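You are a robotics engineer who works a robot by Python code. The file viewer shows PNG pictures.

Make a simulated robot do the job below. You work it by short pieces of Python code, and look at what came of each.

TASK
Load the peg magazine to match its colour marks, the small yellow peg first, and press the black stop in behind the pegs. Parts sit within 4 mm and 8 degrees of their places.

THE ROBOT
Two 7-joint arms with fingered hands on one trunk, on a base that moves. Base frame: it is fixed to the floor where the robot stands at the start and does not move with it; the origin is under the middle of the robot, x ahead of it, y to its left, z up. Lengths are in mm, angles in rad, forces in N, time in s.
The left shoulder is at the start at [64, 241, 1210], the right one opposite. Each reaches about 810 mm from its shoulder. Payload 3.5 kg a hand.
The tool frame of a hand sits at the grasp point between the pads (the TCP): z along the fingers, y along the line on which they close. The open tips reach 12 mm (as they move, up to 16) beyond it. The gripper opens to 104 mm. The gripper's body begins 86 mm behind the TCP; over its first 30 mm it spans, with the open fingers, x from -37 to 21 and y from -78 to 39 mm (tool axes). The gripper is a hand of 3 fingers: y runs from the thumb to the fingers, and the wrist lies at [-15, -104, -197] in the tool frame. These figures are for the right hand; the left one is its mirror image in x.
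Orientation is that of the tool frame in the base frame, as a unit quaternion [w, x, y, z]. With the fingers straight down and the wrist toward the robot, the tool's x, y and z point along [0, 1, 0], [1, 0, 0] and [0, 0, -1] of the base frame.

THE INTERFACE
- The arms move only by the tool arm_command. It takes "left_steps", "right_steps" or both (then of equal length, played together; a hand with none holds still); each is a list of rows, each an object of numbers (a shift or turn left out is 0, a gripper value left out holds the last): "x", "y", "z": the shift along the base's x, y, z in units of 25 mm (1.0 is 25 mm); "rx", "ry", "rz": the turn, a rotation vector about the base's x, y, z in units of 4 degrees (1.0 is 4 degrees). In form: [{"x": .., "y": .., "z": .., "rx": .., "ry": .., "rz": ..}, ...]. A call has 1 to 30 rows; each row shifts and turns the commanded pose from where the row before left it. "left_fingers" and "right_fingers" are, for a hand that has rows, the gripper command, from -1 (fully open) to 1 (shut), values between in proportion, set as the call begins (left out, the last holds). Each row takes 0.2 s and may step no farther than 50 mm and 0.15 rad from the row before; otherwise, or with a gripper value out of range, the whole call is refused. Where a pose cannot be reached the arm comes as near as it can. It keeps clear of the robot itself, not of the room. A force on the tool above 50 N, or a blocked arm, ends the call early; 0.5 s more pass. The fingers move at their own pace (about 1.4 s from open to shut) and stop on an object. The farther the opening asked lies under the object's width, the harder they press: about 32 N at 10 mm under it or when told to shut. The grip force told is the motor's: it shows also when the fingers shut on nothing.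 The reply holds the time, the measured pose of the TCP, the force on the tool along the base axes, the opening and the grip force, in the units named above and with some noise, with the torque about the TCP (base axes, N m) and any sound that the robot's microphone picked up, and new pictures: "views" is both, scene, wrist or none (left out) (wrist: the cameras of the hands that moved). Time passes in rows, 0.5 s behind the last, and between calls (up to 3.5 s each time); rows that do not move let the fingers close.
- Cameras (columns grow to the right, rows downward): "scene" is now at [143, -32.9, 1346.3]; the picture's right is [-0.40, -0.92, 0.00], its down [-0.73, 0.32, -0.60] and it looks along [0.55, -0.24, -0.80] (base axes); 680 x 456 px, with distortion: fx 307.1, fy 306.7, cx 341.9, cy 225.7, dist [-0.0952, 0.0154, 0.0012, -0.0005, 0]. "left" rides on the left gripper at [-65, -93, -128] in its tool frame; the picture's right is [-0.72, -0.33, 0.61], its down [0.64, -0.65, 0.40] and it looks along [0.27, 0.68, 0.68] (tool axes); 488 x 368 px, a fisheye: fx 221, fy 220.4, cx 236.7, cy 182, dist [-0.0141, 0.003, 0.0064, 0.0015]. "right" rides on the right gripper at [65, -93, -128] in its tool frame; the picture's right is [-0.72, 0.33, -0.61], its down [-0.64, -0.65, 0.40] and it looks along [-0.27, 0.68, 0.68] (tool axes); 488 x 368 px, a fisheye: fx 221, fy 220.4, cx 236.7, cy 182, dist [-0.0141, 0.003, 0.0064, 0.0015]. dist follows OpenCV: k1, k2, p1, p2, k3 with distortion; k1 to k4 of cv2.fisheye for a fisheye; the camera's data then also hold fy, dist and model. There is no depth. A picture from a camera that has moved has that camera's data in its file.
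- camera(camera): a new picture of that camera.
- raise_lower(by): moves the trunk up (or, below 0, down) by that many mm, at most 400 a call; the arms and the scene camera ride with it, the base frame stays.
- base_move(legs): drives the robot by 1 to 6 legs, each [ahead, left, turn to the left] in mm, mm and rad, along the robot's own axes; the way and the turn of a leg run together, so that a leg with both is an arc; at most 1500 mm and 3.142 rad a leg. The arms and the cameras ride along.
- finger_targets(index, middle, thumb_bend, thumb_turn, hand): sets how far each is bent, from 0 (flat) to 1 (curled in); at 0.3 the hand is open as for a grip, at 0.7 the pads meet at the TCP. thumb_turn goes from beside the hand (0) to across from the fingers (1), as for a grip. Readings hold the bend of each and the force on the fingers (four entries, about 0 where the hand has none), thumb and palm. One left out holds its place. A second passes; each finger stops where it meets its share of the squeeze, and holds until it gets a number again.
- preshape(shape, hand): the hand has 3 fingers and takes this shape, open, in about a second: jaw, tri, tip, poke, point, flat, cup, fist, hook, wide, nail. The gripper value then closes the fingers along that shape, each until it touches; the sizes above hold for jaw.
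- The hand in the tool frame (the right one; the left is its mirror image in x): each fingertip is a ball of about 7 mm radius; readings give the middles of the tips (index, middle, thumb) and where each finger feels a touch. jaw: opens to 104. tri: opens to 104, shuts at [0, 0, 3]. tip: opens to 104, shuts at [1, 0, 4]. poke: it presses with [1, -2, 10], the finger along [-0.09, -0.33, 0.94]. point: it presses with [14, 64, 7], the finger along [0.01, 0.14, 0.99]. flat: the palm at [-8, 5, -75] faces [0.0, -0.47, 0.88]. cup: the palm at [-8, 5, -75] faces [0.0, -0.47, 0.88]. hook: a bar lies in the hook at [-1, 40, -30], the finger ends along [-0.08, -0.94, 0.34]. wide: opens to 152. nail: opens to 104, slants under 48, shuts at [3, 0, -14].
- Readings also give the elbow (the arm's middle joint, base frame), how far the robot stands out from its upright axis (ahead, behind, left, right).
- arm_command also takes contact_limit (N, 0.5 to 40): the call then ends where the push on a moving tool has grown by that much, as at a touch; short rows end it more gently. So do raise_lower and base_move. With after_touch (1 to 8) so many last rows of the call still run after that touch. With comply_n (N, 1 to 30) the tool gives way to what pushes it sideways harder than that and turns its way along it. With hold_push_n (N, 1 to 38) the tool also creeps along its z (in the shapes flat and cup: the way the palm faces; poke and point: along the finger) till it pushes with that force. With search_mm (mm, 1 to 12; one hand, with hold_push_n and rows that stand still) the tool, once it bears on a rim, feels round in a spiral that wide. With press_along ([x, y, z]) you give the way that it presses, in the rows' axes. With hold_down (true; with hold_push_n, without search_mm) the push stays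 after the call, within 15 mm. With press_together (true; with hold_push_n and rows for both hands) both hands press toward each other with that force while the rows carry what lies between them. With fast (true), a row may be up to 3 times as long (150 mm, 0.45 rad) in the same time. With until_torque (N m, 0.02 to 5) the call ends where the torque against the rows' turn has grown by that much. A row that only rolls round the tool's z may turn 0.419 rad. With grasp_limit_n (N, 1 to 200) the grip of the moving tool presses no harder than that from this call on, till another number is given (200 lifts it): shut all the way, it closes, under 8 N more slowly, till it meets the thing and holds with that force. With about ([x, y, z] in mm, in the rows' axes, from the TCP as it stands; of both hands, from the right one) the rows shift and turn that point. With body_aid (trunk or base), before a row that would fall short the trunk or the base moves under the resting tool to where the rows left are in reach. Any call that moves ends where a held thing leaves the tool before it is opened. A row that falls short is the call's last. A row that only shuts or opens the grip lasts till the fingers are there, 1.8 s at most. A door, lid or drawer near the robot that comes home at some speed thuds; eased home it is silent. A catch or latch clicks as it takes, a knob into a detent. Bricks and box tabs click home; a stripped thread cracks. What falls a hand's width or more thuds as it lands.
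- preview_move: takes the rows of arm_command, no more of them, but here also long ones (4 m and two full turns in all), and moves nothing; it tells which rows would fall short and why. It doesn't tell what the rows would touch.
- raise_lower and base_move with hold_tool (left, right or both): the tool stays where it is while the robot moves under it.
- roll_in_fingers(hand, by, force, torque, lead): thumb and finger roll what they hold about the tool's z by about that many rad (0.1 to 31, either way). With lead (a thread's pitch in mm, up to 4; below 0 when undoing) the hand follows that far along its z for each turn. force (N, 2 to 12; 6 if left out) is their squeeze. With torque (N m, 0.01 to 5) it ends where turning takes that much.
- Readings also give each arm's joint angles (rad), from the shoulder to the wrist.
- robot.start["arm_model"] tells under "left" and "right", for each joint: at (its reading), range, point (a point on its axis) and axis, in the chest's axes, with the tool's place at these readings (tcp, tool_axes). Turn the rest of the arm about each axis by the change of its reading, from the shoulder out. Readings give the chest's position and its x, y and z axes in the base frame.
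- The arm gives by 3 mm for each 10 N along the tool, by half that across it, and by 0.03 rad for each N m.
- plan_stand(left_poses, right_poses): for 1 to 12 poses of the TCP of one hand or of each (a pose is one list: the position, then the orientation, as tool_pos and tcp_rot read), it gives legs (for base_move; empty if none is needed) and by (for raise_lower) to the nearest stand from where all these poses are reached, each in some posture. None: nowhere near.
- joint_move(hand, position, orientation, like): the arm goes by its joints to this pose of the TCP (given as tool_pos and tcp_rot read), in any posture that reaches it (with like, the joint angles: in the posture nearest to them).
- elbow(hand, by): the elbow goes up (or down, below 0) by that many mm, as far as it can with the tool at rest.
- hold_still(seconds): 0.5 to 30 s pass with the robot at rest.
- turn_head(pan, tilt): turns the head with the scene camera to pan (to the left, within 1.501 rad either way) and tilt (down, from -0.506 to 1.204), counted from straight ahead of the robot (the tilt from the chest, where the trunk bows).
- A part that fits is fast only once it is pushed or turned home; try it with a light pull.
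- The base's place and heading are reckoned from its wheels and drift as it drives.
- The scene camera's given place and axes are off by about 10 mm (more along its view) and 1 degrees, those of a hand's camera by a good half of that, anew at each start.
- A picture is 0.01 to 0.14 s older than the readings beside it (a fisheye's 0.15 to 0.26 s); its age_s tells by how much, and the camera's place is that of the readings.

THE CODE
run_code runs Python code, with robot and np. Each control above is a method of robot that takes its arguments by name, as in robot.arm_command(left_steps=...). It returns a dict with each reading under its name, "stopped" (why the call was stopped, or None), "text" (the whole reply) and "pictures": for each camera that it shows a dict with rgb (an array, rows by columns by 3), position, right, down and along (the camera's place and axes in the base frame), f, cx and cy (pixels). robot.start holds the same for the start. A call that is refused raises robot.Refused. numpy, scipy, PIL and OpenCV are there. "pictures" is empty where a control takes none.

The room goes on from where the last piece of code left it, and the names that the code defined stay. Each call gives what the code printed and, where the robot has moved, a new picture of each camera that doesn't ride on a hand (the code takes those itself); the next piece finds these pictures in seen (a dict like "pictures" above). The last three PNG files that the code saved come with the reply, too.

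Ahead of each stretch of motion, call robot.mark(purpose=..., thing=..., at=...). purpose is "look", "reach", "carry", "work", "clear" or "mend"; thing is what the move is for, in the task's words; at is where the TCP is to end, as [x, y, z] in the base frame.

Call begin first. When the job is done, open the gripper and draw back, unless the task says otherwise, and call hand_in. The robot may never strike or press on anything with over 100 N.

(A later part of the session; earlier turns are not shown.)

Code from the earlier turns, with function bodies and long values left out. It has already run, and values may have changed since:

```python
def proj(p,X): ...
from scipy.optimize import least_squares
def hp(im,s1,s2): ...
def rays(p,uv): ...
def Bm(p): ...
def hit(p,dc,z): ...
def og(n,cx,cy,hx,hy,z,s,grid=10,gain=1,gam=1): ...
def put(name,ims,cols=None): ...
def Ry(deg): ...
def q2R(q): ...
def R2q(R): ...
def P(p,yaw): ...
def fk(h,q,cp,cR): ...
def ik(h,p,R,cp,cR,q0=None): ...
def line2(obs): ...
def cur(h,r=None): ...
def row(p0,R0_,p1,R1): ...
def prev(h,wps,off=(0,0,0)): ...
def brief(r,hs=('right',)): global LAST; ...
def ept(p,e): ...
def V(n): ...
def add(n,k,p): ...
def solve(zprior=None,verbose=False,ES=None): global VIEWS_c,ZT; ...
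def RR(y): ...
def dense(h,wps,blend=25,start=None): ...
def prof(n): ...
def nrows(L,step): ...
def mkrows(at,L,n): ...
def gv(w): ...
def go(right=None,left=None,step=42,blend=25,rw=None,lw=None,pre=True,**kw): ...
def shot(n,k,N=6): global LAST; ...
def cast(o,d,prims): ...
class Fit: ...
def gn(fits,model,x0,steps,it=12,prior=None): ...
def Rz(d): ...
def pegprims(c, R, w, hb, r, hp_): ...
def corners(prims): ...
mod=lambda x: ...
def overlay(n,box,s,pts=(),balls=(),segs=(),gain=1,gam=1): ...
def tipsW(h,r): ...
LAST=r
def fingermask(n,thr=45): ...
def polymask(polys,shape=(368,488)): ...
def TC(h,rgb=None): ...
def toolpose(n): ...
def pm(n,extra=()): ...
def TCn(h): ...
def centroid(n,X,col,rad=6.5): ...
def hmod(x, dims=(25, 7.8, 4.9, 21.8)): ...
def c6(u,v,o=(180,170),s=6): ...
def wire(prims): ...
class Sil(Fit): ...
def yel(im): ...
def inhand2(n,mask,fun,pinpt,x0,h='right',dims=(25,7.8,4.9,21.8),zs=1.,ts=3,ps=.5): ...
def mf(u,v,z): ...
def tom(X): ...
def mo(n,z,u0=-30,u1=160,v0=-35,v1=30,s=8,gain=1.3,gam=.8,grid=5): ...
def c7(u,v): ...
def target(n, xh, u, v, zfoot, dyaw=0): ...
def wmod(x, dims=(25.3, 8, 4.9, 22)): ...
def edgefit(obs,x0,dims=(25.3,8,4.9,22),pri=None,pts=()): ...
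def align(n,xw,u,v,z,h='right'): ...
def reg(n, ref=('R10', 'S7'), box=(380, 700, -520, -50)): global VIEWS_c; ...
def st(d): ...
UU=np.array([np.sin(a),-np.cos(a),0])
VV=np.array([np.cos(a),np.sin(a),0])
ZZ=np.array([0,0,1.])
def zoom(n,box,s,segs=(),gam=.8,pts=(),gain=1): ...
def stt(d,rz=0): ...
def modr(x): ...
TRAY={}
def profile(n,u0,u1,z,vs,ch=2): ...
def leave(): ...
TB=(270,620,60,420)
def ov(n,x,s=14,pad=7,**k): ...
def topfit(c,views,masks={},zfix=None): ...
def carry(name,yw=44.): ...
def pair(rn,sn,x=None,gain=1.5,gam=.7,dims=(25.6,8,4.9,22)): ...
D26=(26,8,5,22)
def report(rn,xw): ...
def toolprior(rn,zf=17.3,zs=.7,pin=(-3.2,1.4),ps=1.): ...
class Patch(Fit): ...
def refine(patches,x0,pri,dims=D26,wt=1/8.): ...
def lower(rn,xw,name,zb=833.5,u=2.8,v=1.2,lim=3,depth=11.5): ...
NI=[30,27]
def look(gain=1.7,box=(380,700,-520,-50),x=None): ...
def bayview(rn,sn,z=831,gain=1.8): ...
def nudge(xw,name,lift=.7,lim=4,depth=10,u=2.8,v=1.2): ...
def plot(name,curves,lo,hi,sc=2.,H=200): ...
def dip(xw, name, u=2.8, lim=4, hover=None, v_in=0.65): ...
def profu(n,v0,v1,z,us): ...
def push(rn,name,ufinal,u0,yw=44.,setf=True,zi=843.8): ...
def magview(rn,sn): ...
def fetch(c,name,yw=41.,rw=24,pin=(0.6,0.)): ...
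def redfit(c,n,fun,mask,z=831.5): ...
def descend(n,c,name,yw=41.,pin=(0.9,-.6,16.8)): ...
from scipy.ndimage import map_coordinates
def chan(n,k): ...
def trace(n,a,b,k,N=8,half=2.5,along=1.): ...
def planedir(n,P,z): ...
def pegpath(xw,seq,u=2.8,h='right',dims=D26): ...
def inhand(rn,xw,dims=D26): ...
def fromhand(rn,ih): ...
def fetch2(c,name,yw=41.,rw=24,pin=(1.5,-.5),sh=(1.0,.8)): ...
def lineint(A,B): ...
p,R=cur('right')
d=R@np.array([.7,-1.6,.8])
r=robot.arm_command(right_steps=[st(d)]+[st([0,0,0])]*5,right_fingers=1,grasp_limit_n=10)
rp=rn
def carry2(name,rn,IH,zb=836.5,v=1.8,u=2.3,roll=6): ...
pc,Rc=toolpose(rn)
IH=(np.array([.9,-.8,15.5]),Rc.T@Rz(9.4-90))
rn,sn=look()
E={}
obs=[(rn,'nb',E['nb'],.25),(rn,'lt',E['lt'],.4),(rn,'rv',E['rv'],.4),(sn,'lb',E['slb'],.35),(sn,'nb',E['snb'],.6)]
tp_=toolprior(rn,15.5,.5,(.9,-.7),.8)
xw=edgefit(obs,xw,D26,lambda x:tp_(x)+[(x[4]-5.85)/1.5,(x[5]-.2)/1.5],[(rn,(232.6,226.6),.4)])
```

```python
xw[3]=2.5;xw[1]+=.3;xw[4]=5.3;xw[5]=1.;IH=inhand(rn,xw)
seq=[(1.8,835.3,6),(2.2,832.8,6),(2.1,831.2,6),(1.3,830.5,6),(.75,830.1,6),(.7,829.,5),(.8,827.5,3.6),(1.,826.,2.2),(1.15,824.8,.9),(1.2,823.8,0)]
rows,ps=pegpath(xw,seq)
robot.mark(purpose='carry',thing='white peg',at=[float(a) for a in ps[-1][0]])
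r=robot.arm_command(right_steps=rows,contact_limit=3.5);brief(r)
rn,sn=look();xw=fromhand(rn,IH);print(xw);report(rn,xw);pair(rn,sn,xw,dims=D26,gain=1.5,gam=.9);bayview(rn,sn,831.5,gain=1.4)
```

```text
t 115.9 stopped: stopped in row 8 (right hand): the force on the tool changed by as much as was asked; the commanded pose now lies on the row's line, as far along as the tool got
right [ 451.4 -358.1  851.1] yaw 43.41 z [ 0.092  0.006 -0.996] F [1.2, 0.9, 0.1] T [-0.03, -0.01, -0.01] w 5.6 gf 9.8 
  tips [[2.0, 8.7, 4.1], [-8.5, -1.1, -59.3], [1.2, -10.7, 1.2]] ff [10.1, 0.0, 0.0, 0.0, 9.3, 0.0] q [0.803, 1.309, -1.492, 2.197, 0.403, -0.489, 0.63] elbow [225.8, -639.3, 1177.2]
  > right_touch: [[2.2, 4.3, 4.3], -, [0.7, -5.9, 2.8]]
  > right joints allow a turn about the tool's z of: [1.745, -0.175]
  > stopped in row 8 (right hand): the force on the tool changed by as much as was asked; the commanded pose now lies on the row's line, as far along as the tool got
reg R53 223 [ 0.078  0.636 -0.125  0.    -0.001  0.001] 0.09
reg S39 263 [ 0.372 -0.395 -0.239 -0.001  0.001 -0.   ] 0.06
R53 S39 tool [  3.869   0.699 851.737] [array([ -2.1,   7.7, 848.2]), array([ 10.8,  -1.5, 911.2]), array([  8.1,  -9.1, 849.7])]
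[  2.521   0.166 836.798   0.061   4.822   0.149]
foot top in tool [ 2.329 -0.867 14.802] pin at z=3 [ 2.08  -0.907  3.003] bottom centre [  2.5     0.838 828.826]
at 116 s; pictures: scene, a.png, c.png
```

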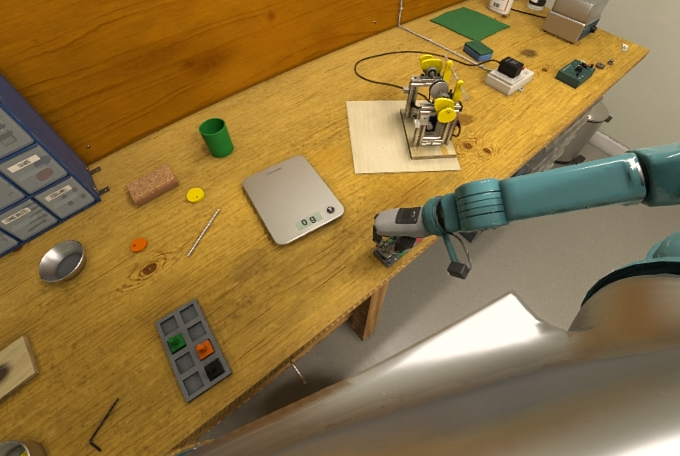

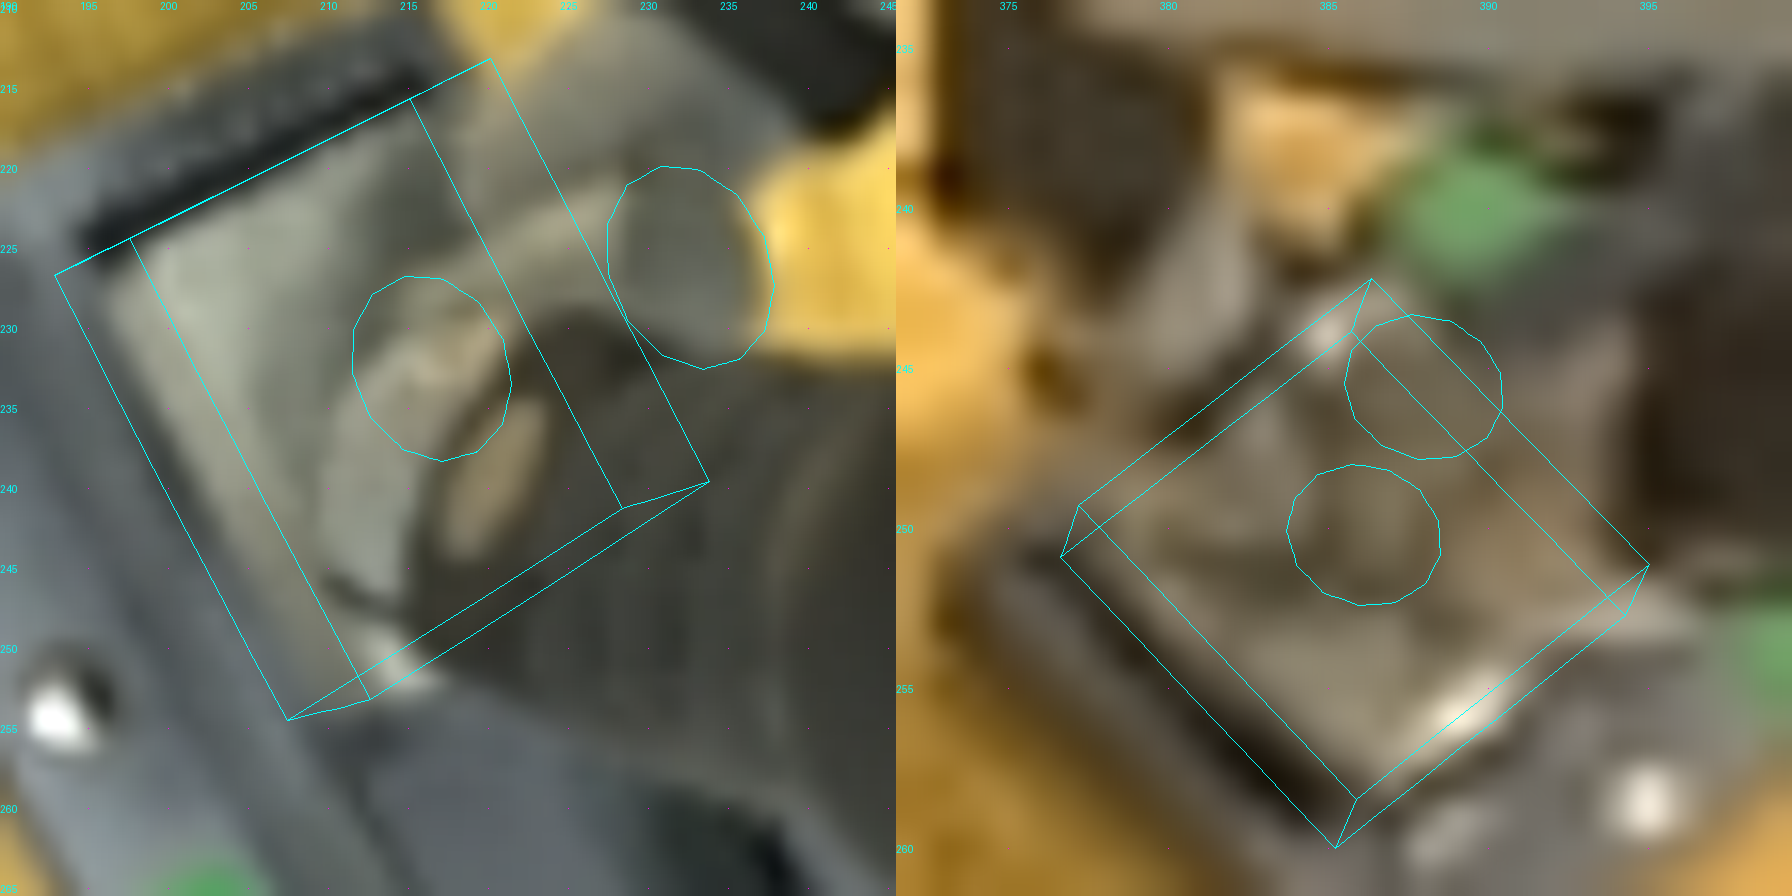

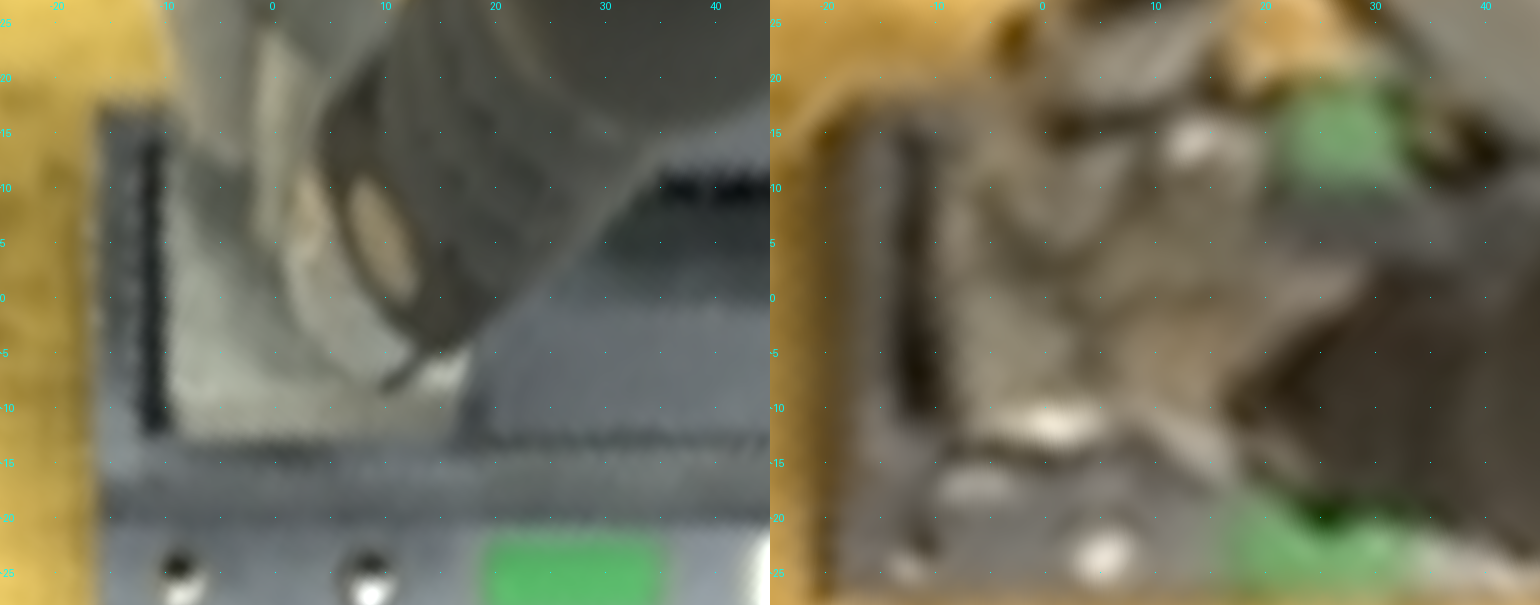

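```python
put('b.png',[zoom('R52',(190,210,246,266),16,gain=2,gam=1.1),zoom(rn,(190,210,246,266),16,gain=2,gam=1.1)])
put('c.png',[zoom('S38',(372,234,400,262),32,gain=2,gam=1.),zoom(sn,(372,234,400,262),32,gain=2,gam=1.)])
E2={'lt':trace(rn,(198.5,224.6),(211,218.5),'Y',7,half=2.2),'slb':trace(sn,(378.5,251.8),(384.5,257.8),'Y',6,half=1.6,along=.6)};print(E2)
r=robot.hold_still(seconds=0.5);brief(r)
```

```text
{'lt': array([[198.687, 224.983],
       [200.684, 223.789],
       [202.759, 222.755],
       [204.875, 221.806],
       [206.901, 220.673],
       [208.831, 219.34 ],
       [210.862, 218.217]]), 'slb': array([[378.455, 251.845],
       [379.619, 253.081],
       [380.808, 254.292],
       [382.309, 255.191],
       [383.644, 256.256],
       [385.003, 257.297]])}
t 116.4 stopped: None
right [ 451.  -358.2  851.2] yaw 43.42 z [ 0.077 -0.003 -0.997] F [0.9, 0.1, -0.1] T [-0.01, -0.03, 0.0] w 4.8 gf 10.0 
  tips [[2.0, 8.7, 4.1], [-8.5, -1.1, -59.3], [0.0, -12.3, 3.1]] ff [9.0, 0.0, 0.0, 0.0, 8.3, 0.1] q [0.822, 1.304, -1.501, 2.197, 0.445, -0.504, 0.602] elbow [223.3, -638.0, 1178.5]
  > left_mean force: [-0.49, 0.26, 0.02]
  > right_mean force: [0.99, 0.33, -0.08]
  > right_touch: [[2.4, 3.7, 3.8], -, [1.4, -5.7, 3.5]]
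at 116 s; pictures: scene, b.png, c.png
```

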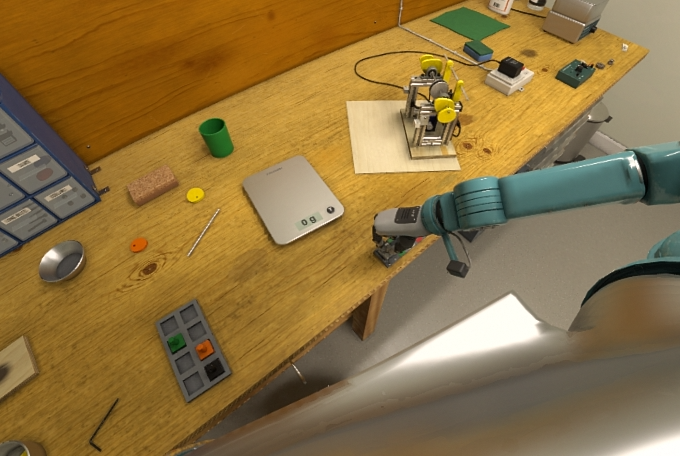

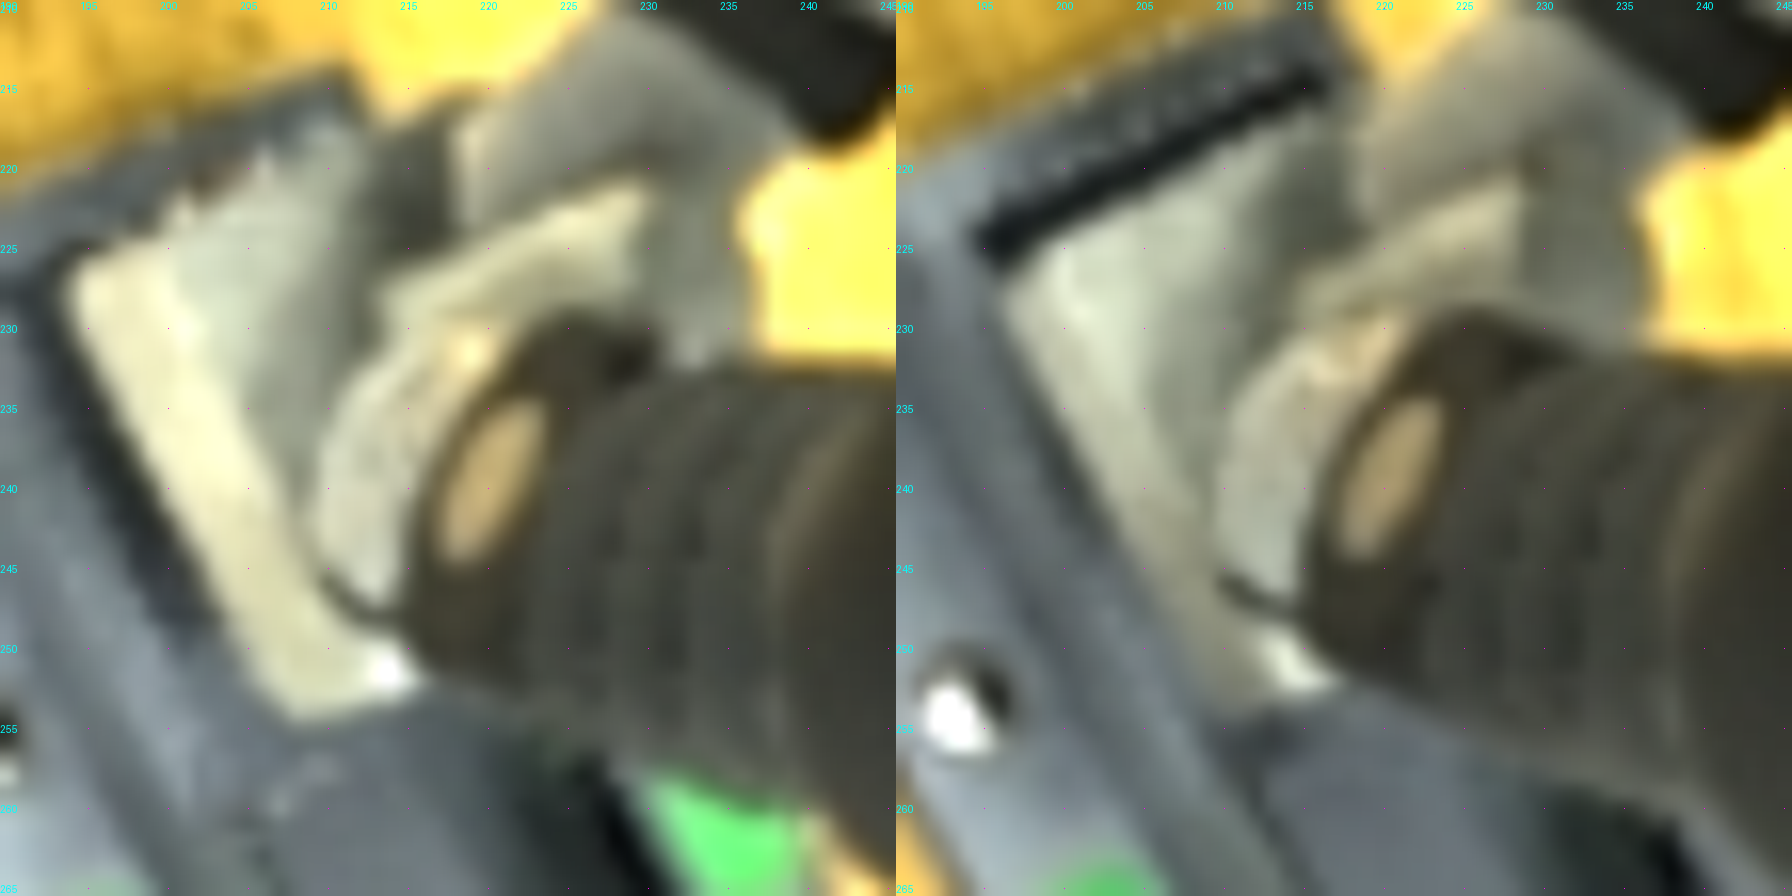

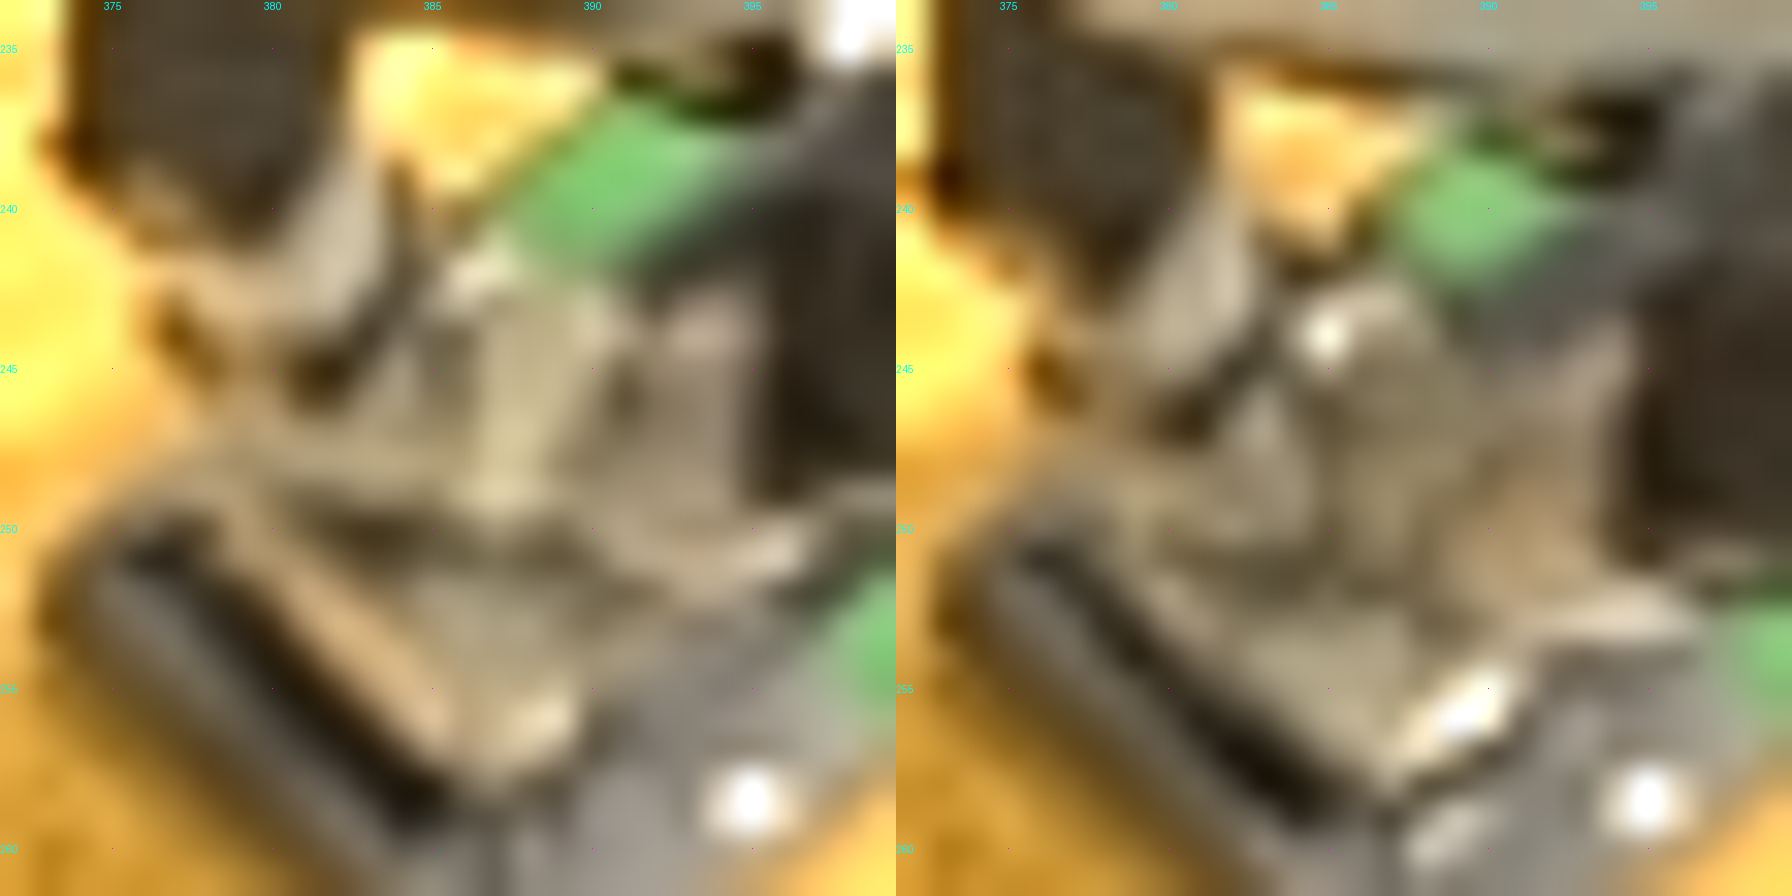

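```python
seq=[(.95,827.8,4),(1.15,826.6,2.8),(1.35,825.4,1.4),(1.5,824.4,.3),(1.5,823.6,0)]
rows,ps=pegpath(xw,seq,u=2.6)
robot.mark(purpose='carry',thing='white peg',at=[float(a) for a in ps[-1][0]])
r=robot.arm_command(right_steps=rows,contact_limit=4.5);brief(r)
rn,sn=look();xw=fromhand(rn,IH);print(xw);report(rn,xw);pair(rn,sn,xw,dims=D26,gain=1.8,gam=1.);bayview(rn,sn,831.5,gain=1.4)
```

```text
t 117.7 stopped: None
right [ 453.6 -357.6  847.1] yaw 43.07 z [ 0.    -0.024 -1.   ] F [2.1, -0.8, 1.8] T [0.02, 0.02, -0.01] w 4.7 gf 10.2 
  tips [[2.0, 8.7, 4.1], [-8.5, -1.1, -59.3], [0.0, -12.3, 3.1]] ff [9.4, 0.0, 0.0, 0.0, 8.3, 0.1] q [0.895, 1.265, -1.534, 2.161, 0.627, -0.564, 0.497] elbow [238.9, -634.2, 1172.8]
  > right_touch: [[2.8, 4.9, 4.0], -, [1.1, -5.6, 2.6]]
  > right joints allow a turn about the tool's z of: [1.745, -0.175]
reg R54 228 [ 0.035  0.793  0.531  0.003  0.001 -0.   ] 0.1
reg S40 253 [ 0.172 -0.328 -0.188 -0.001  0.001 -0.001] 0.06
R54 S40 tool [  3.735   2.782 847.632] [array([ -2.1,   9.4, 843.4]), array([ 10.4,   6.2, 907.1]), array([  9.8,  -8. , 844.7])]
[  2.432   0.831 832.808  -0.28   -0.663  -0.064]
foot top in tool [ 2.329 -0.867 14.802] pin at z=3 [ 2.08  -0.907  3.003] bottom centre [  2.44    0.739 824.808]
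at 118 s; pictures: scene, a.png, c.png
```

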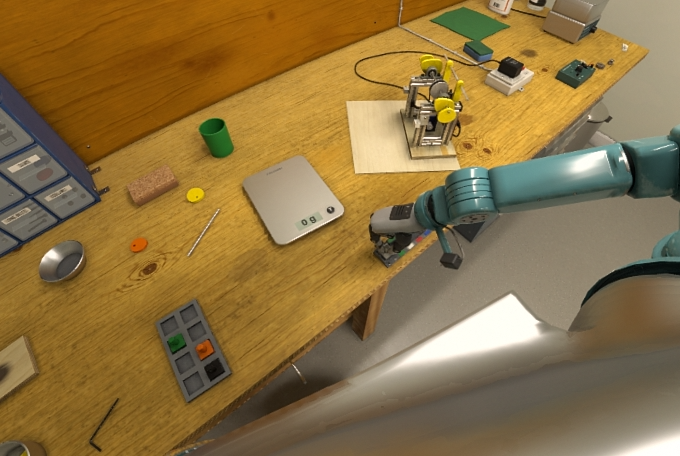

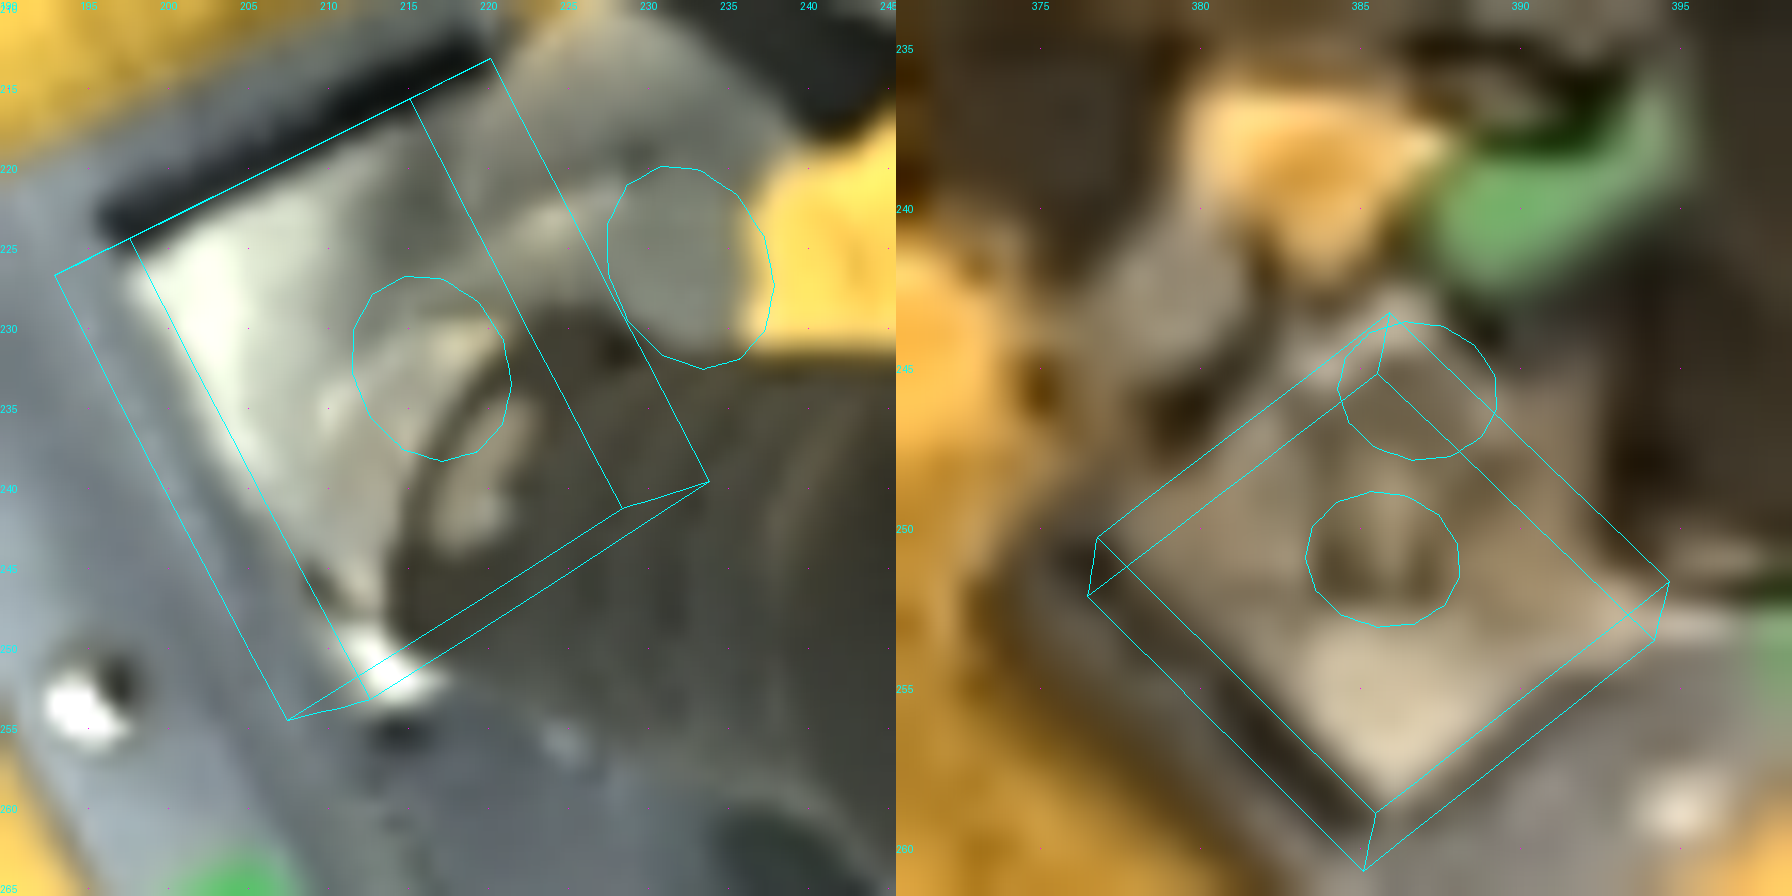

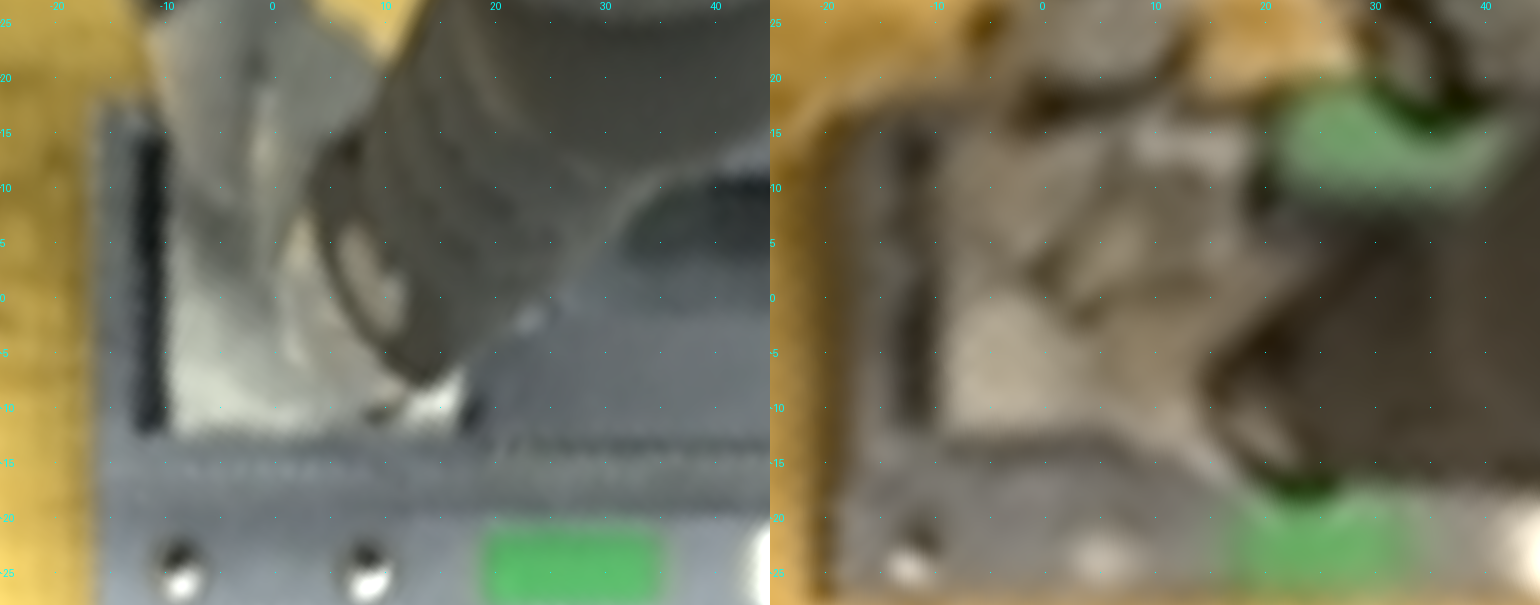

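```python
def behind(rn,name,u0,w=21.,zi=844.,yw=44.):
    pc,Rc=toolpose(rn);p,R=cur('right');it=np.array([0.,w/2+7,4.]);Rt=Ry(yw)
    tg=mf(u0-14.5,1.25,zi)-Rt@it-(pc-p);mid=p+(tg-p)@UU*UU+.45*((tg-p)@VV)*VV+(tg[2]-p[2])*ZZ
    robot.mark(purpose='work',thing=name,at=[float(a) for a in tg])
    rows=[st([0,0,0])]*2+[row(p,R,mid,Rt),st(tg-mid)]
    r=robot.arm_command(right_steps=rows,right_fingers=gv(w));brief(r)
behind(rn,'white peg',3.)
rn,sn=look();bayview(rn,sn,831.5,gain=1.3);pair(rn,sn,[3,1.25,831.8,0,0,0],dims=D26,gain=1.2,gam=.9)
```

```text
t 119.9 stopped: None
right [ 435.5 -355.5  846.1] yaw 44.10 z [-0.007  0.003 -1.   ] F [0.1, -1.0, -0.2] T [0.02, 0.01, 0.0] w 21.5 gf 0.0 
  tips [[-0.1, 17.6, 4.0], [-8.1, -3.9, -47.4], [0.0, -18.5, 2.8]] ff [0.1, 0.1, 0.1, 0.0, 0.1, 0.0] q [0.862, 1.299, -1.539, 2.196, 0.6, -0.527, 0.506] elbow [233.8, -637.9, 1178.8]
  > right joints allow a turn about the tool's z of: [1.745, -0.175]
reg R55 212 [-0.679  0.64  -0.002  0.001  0.    -0.001] 0.1
reg S41 268 [ 0.269 -0.272 -0.157 -0.001  0.001 -0.   ] 0.05
R55 S41 tool [ -3.222 -13.741 846.843] [array([-11.9,   1.5, 842.8]), array([  5.9, -12.8, 894.2]), array([  6. , -29.8, 844.1])]
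at 120 s; pictures: scene, c.png, a.png
```

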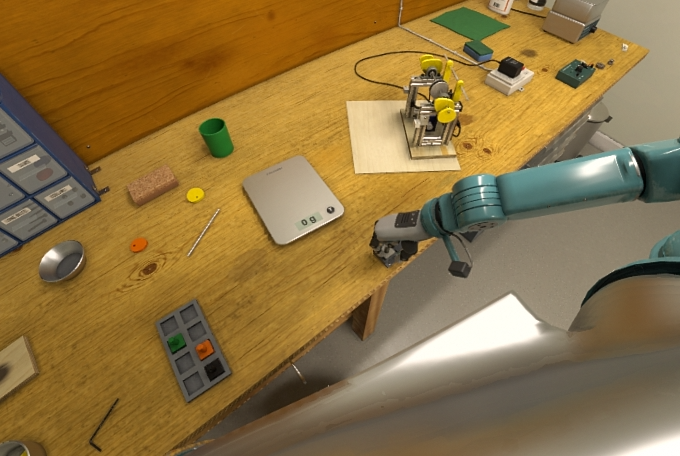

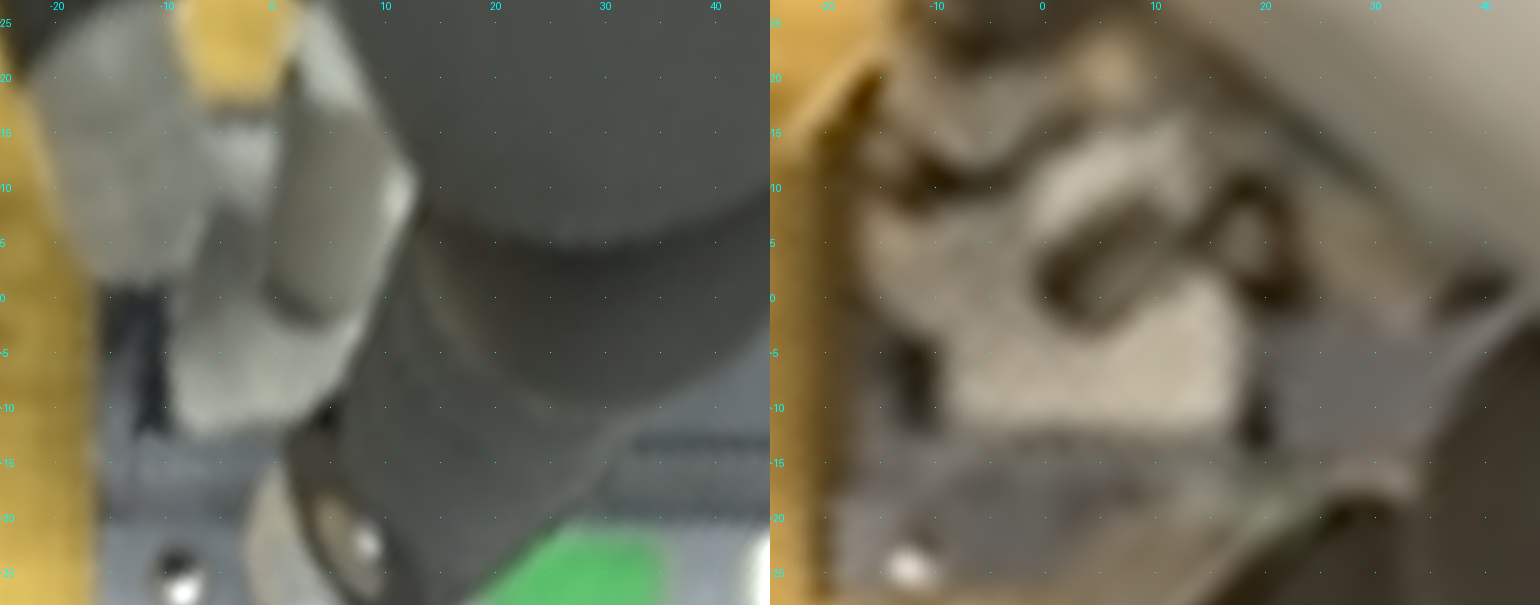

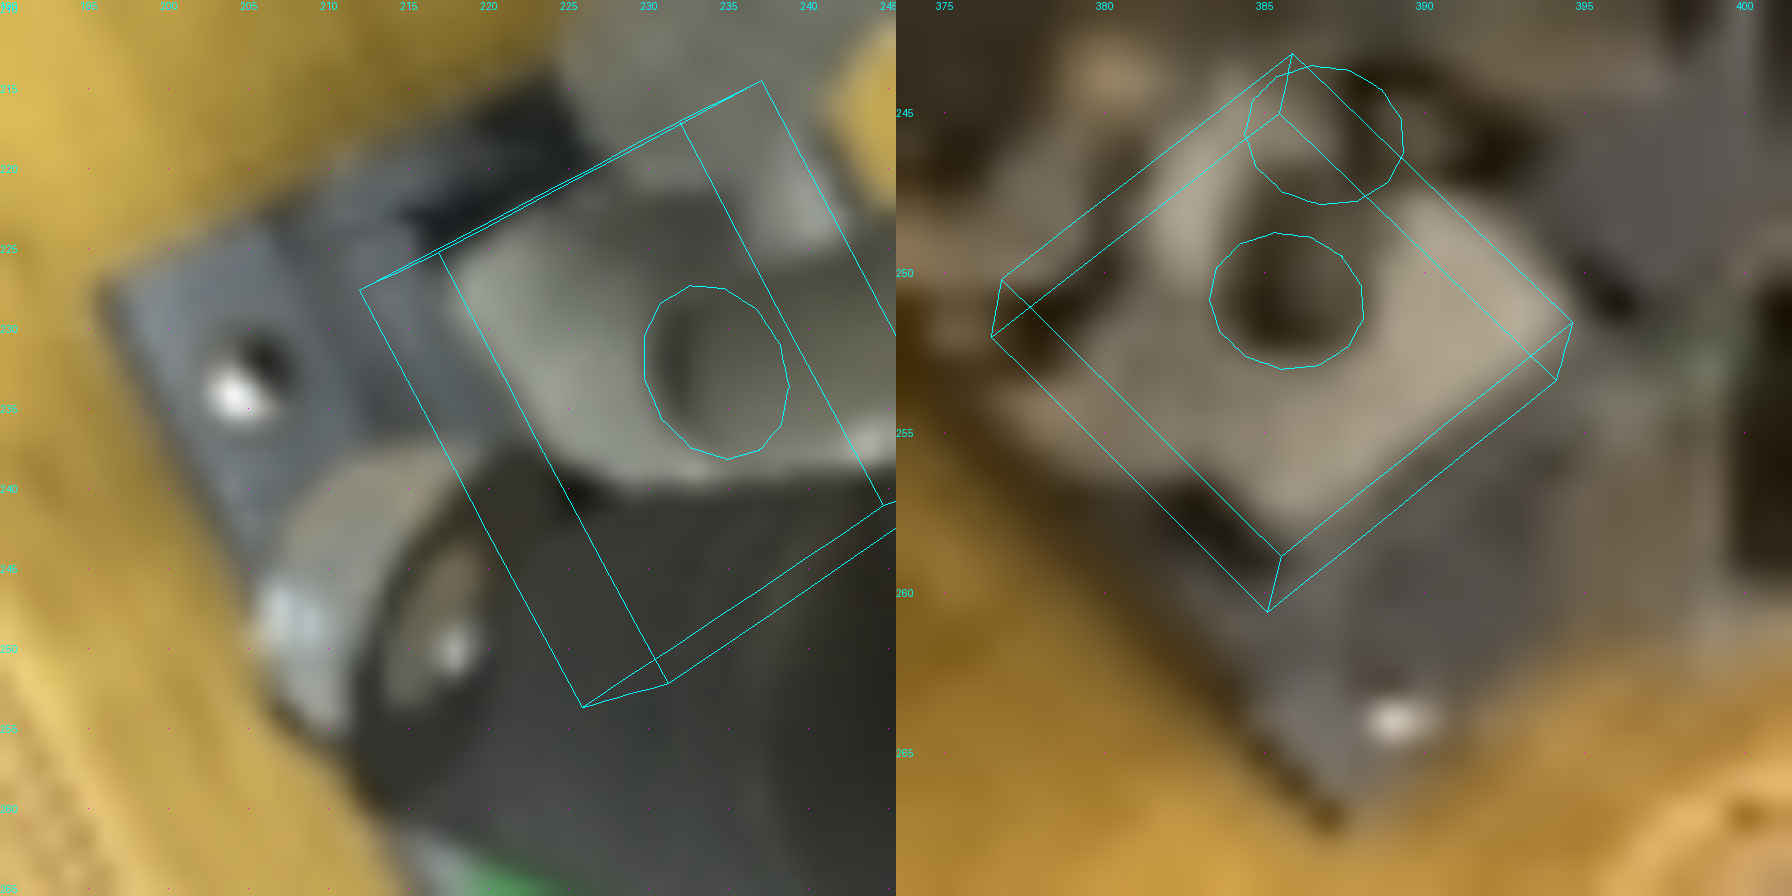

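```python
def shove(rn,name,ufinal,zi=843.8,over=3.5,lim=4):
    pc,Rc=toolpose(rn);it=tom(pc+Rc@np.array(LAST['right_fingertips'][0]));L=ufinal-9.5+over-it[0];p,_=cur('right')
    robot.mark(purpose='work',thing=name,at=[float(a) for a in p+(L-over)*UU])
    k=int(np.ceil((L-9)/5));rows=[st(3*UU+(1.25-it[1])*VV+(zi-it[2])*ZZ)]+[st((L-9)/k*UU)]*k+[st(2*UU)]*3
    r=robot.arm_command(right_steps=rows,contact_limit=lim);brief(r)
shove(rn,'white peg',55.5)
rn,sn=look(box=(420,750,-600,-150));magview(rn,sn)
```

```text
t 123.3 stopped: None
right [ 450.  -413.2  848.7] yaw 44.10 z [-0.01   0.002 -1.   ] F [-1.4, 4.1, 0.5] T [0.04, 0.0, 0.06] w 21.9 gf 0.0 
  tips [[-0.1, 17.6, 4.0], [-8.1, -3.9, -47.4], [0.0, -18.5, 2.8]] ff [3.3, 0.1, 0.1, 0.1, 0.0, 0.1] q [0.963, 1.403, -1.613, 2.075, 0.995, -0.374, 0.11] elbow [212.9, -646.7, 1205.0]
  > right_touch: [[-4.7, 17.5, 3.7], -, -]
  > right joints allow a turn about the tool's z of: [0.0, 0.0]
reg R56 118 [ 0.866 -0.668  0.44   0.003  0.    -0.   ] 0.1
reg S42 268 [ 0.25  -0.252 -0.219 -0.001  0.001 -0.   ] 0.05
R56 S42 tool [ 56.628 -14.157 848.535] [array([ 47.9,   1.1, 844.5]), array([ 65.9, -13.1, 895.9]), array([ 65.9, -30.2, 845.8])]
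at 123 s; pictures: scene, c.png
```

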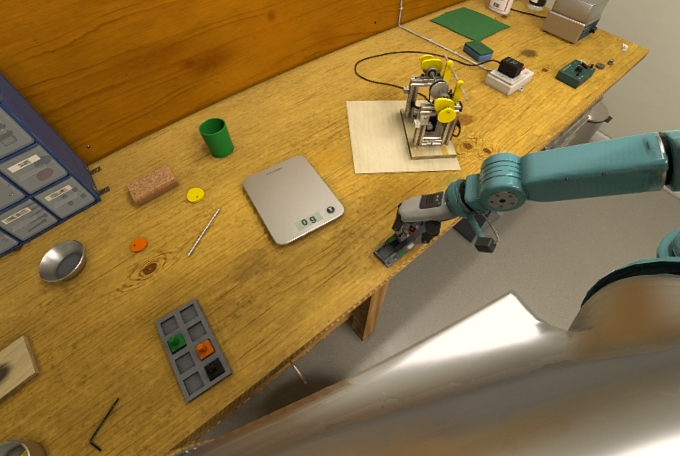

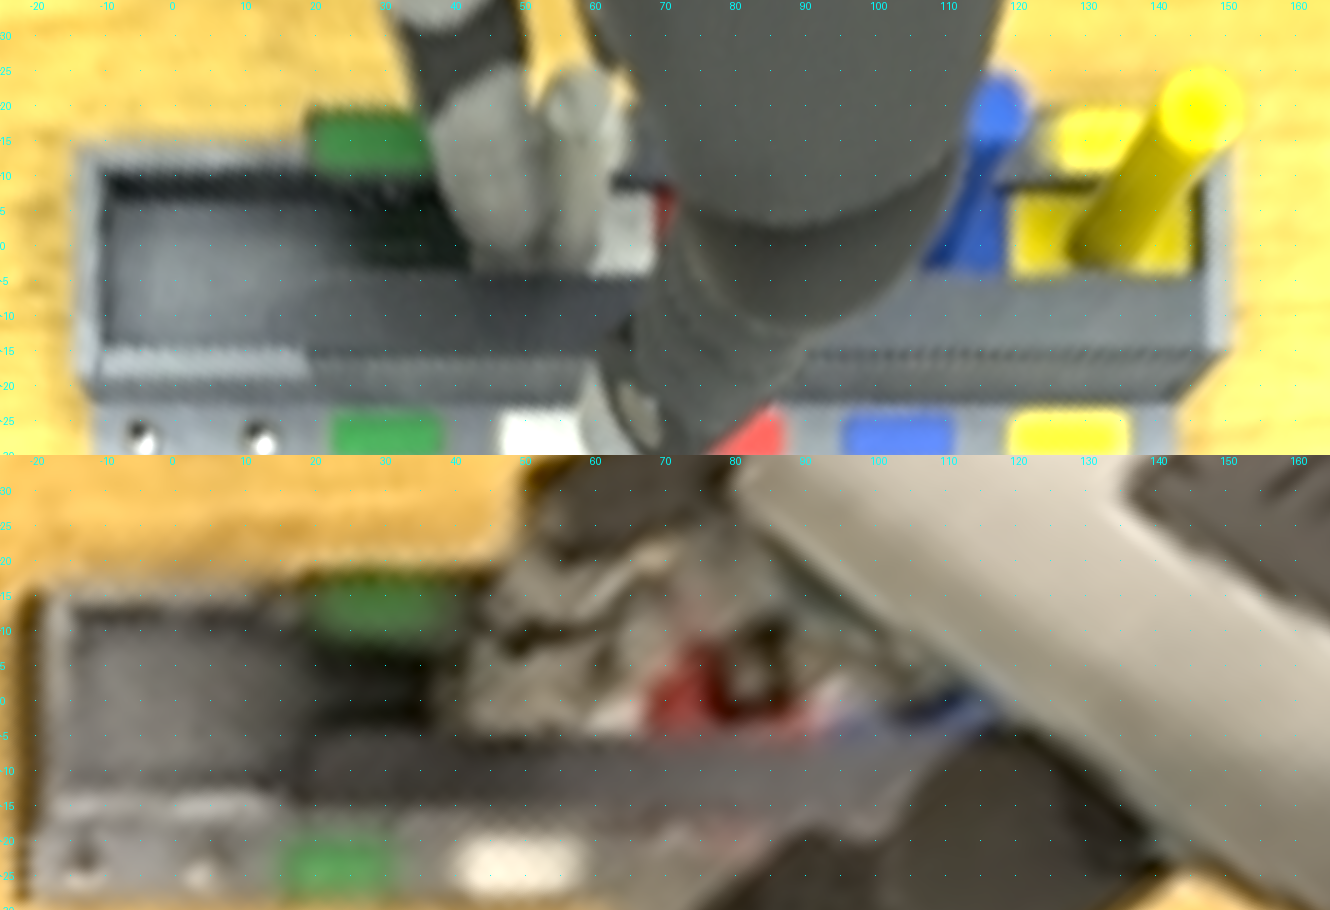

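```python
def patchshift(a,b,X,z=831.3,h=16):
    g=np.arange(-h,h,.5);U,W=np.meshgrid(g,g);P=np.stack([X[0]+U.ravel(),X[1]+W.ravel(),np.full(U.size,z)],1)
    def sm(n,d):
        uv=proj(V(n),P+[d[0],d[1],0]);im=V(n)['rgb'];o=np.stack([map_coordinates(im[...,k],[uv[:,1],uv[:,0]],order=3) for k in range(3)],1);return (o-o.mean())/o.std()
    A=sm(a,(0,0));s=least_squares(lambda d:(sm(b,d)-A).ravel(),[-1,-1],diff_step=.05);return s.x
d=patchshift('S37',sn,TRAY['g']);print(d);TRAY['g'][:2]+=d
put('a.png',[ov(sn,TRAY['g'],s=30,gain=1.2),ov('R51',TRAY['g'],gain=1.3)])
```

```text
[-3.282 -2.465]
at 123 s; pictures: a.png
```

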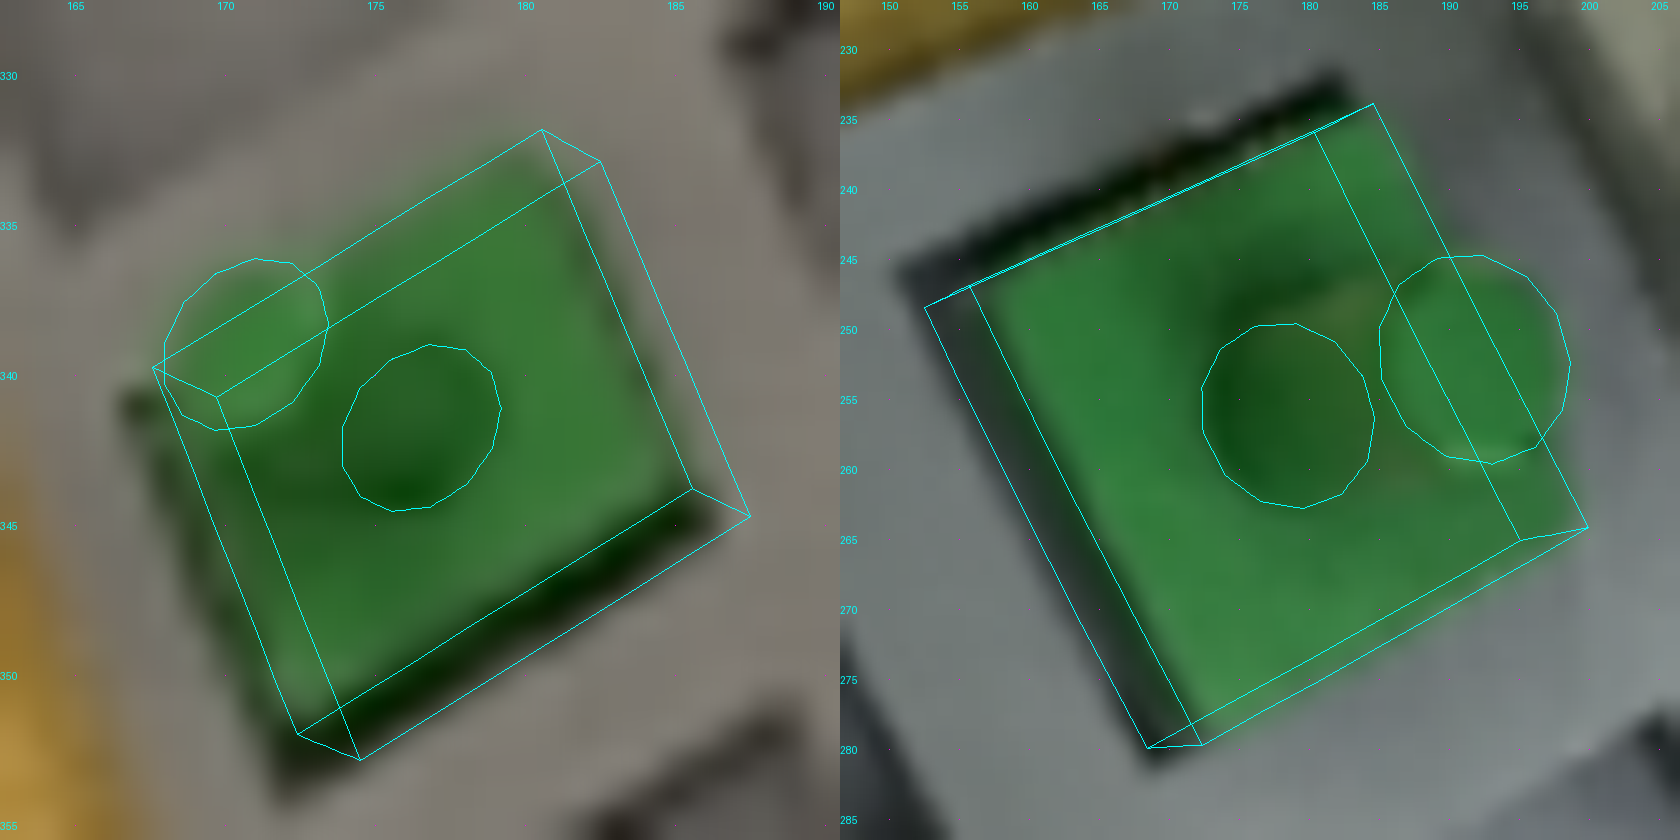

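```python
fetch2('g','green peg',pin=(1.6,-2.),sh=(-.5,-.7))
rn='R%d'%NI[0];NI[0]+=1;shot(rn,'right');reg(rn,ref=('R49','S7'),box=TB)
pc,Rc=toolpose(rn);print(rn,pc,'pin in tool',Rc.T@(TRAY['g'][:3]-pc))
put('a.png',[ov(rn,TRAY['g'],gain=1.4)])
```

```text
every row is in reach
t 126.7 stopped: None
right [454.2  73.3 867.5] yaw 40.97 z [ 0.004 -0.006 -1.   ] F [0.0, -0.6, -0.6] T [0.01, 0.02, 0.01] w 23.3 gf 0.1 
  tips [[-0.3, 18.8, 3.9], [-8.1, -3.9, -47.4], [0.0, -19.8, 2.5]] ff [0.0, 0.0, 0.1, 0.0, 0.0, 0.0] q [0.958, -0.138, -1.559, 1.518, 0.342, -1.253, 0.981] elbow [379.6, -282.5, 1064.3]
  > right joints allow a turn about the tool's z of: [0.524, -1.571]
reg R57 247 [-1.49  -0.247 -1.735 -0.002 -0.001 -0.001] 0.08
R57 [455.151  71.894 869.111] pin in tool [ 3.613  0.126 37.784]
at 127 s; pictures: scene, a.png
```

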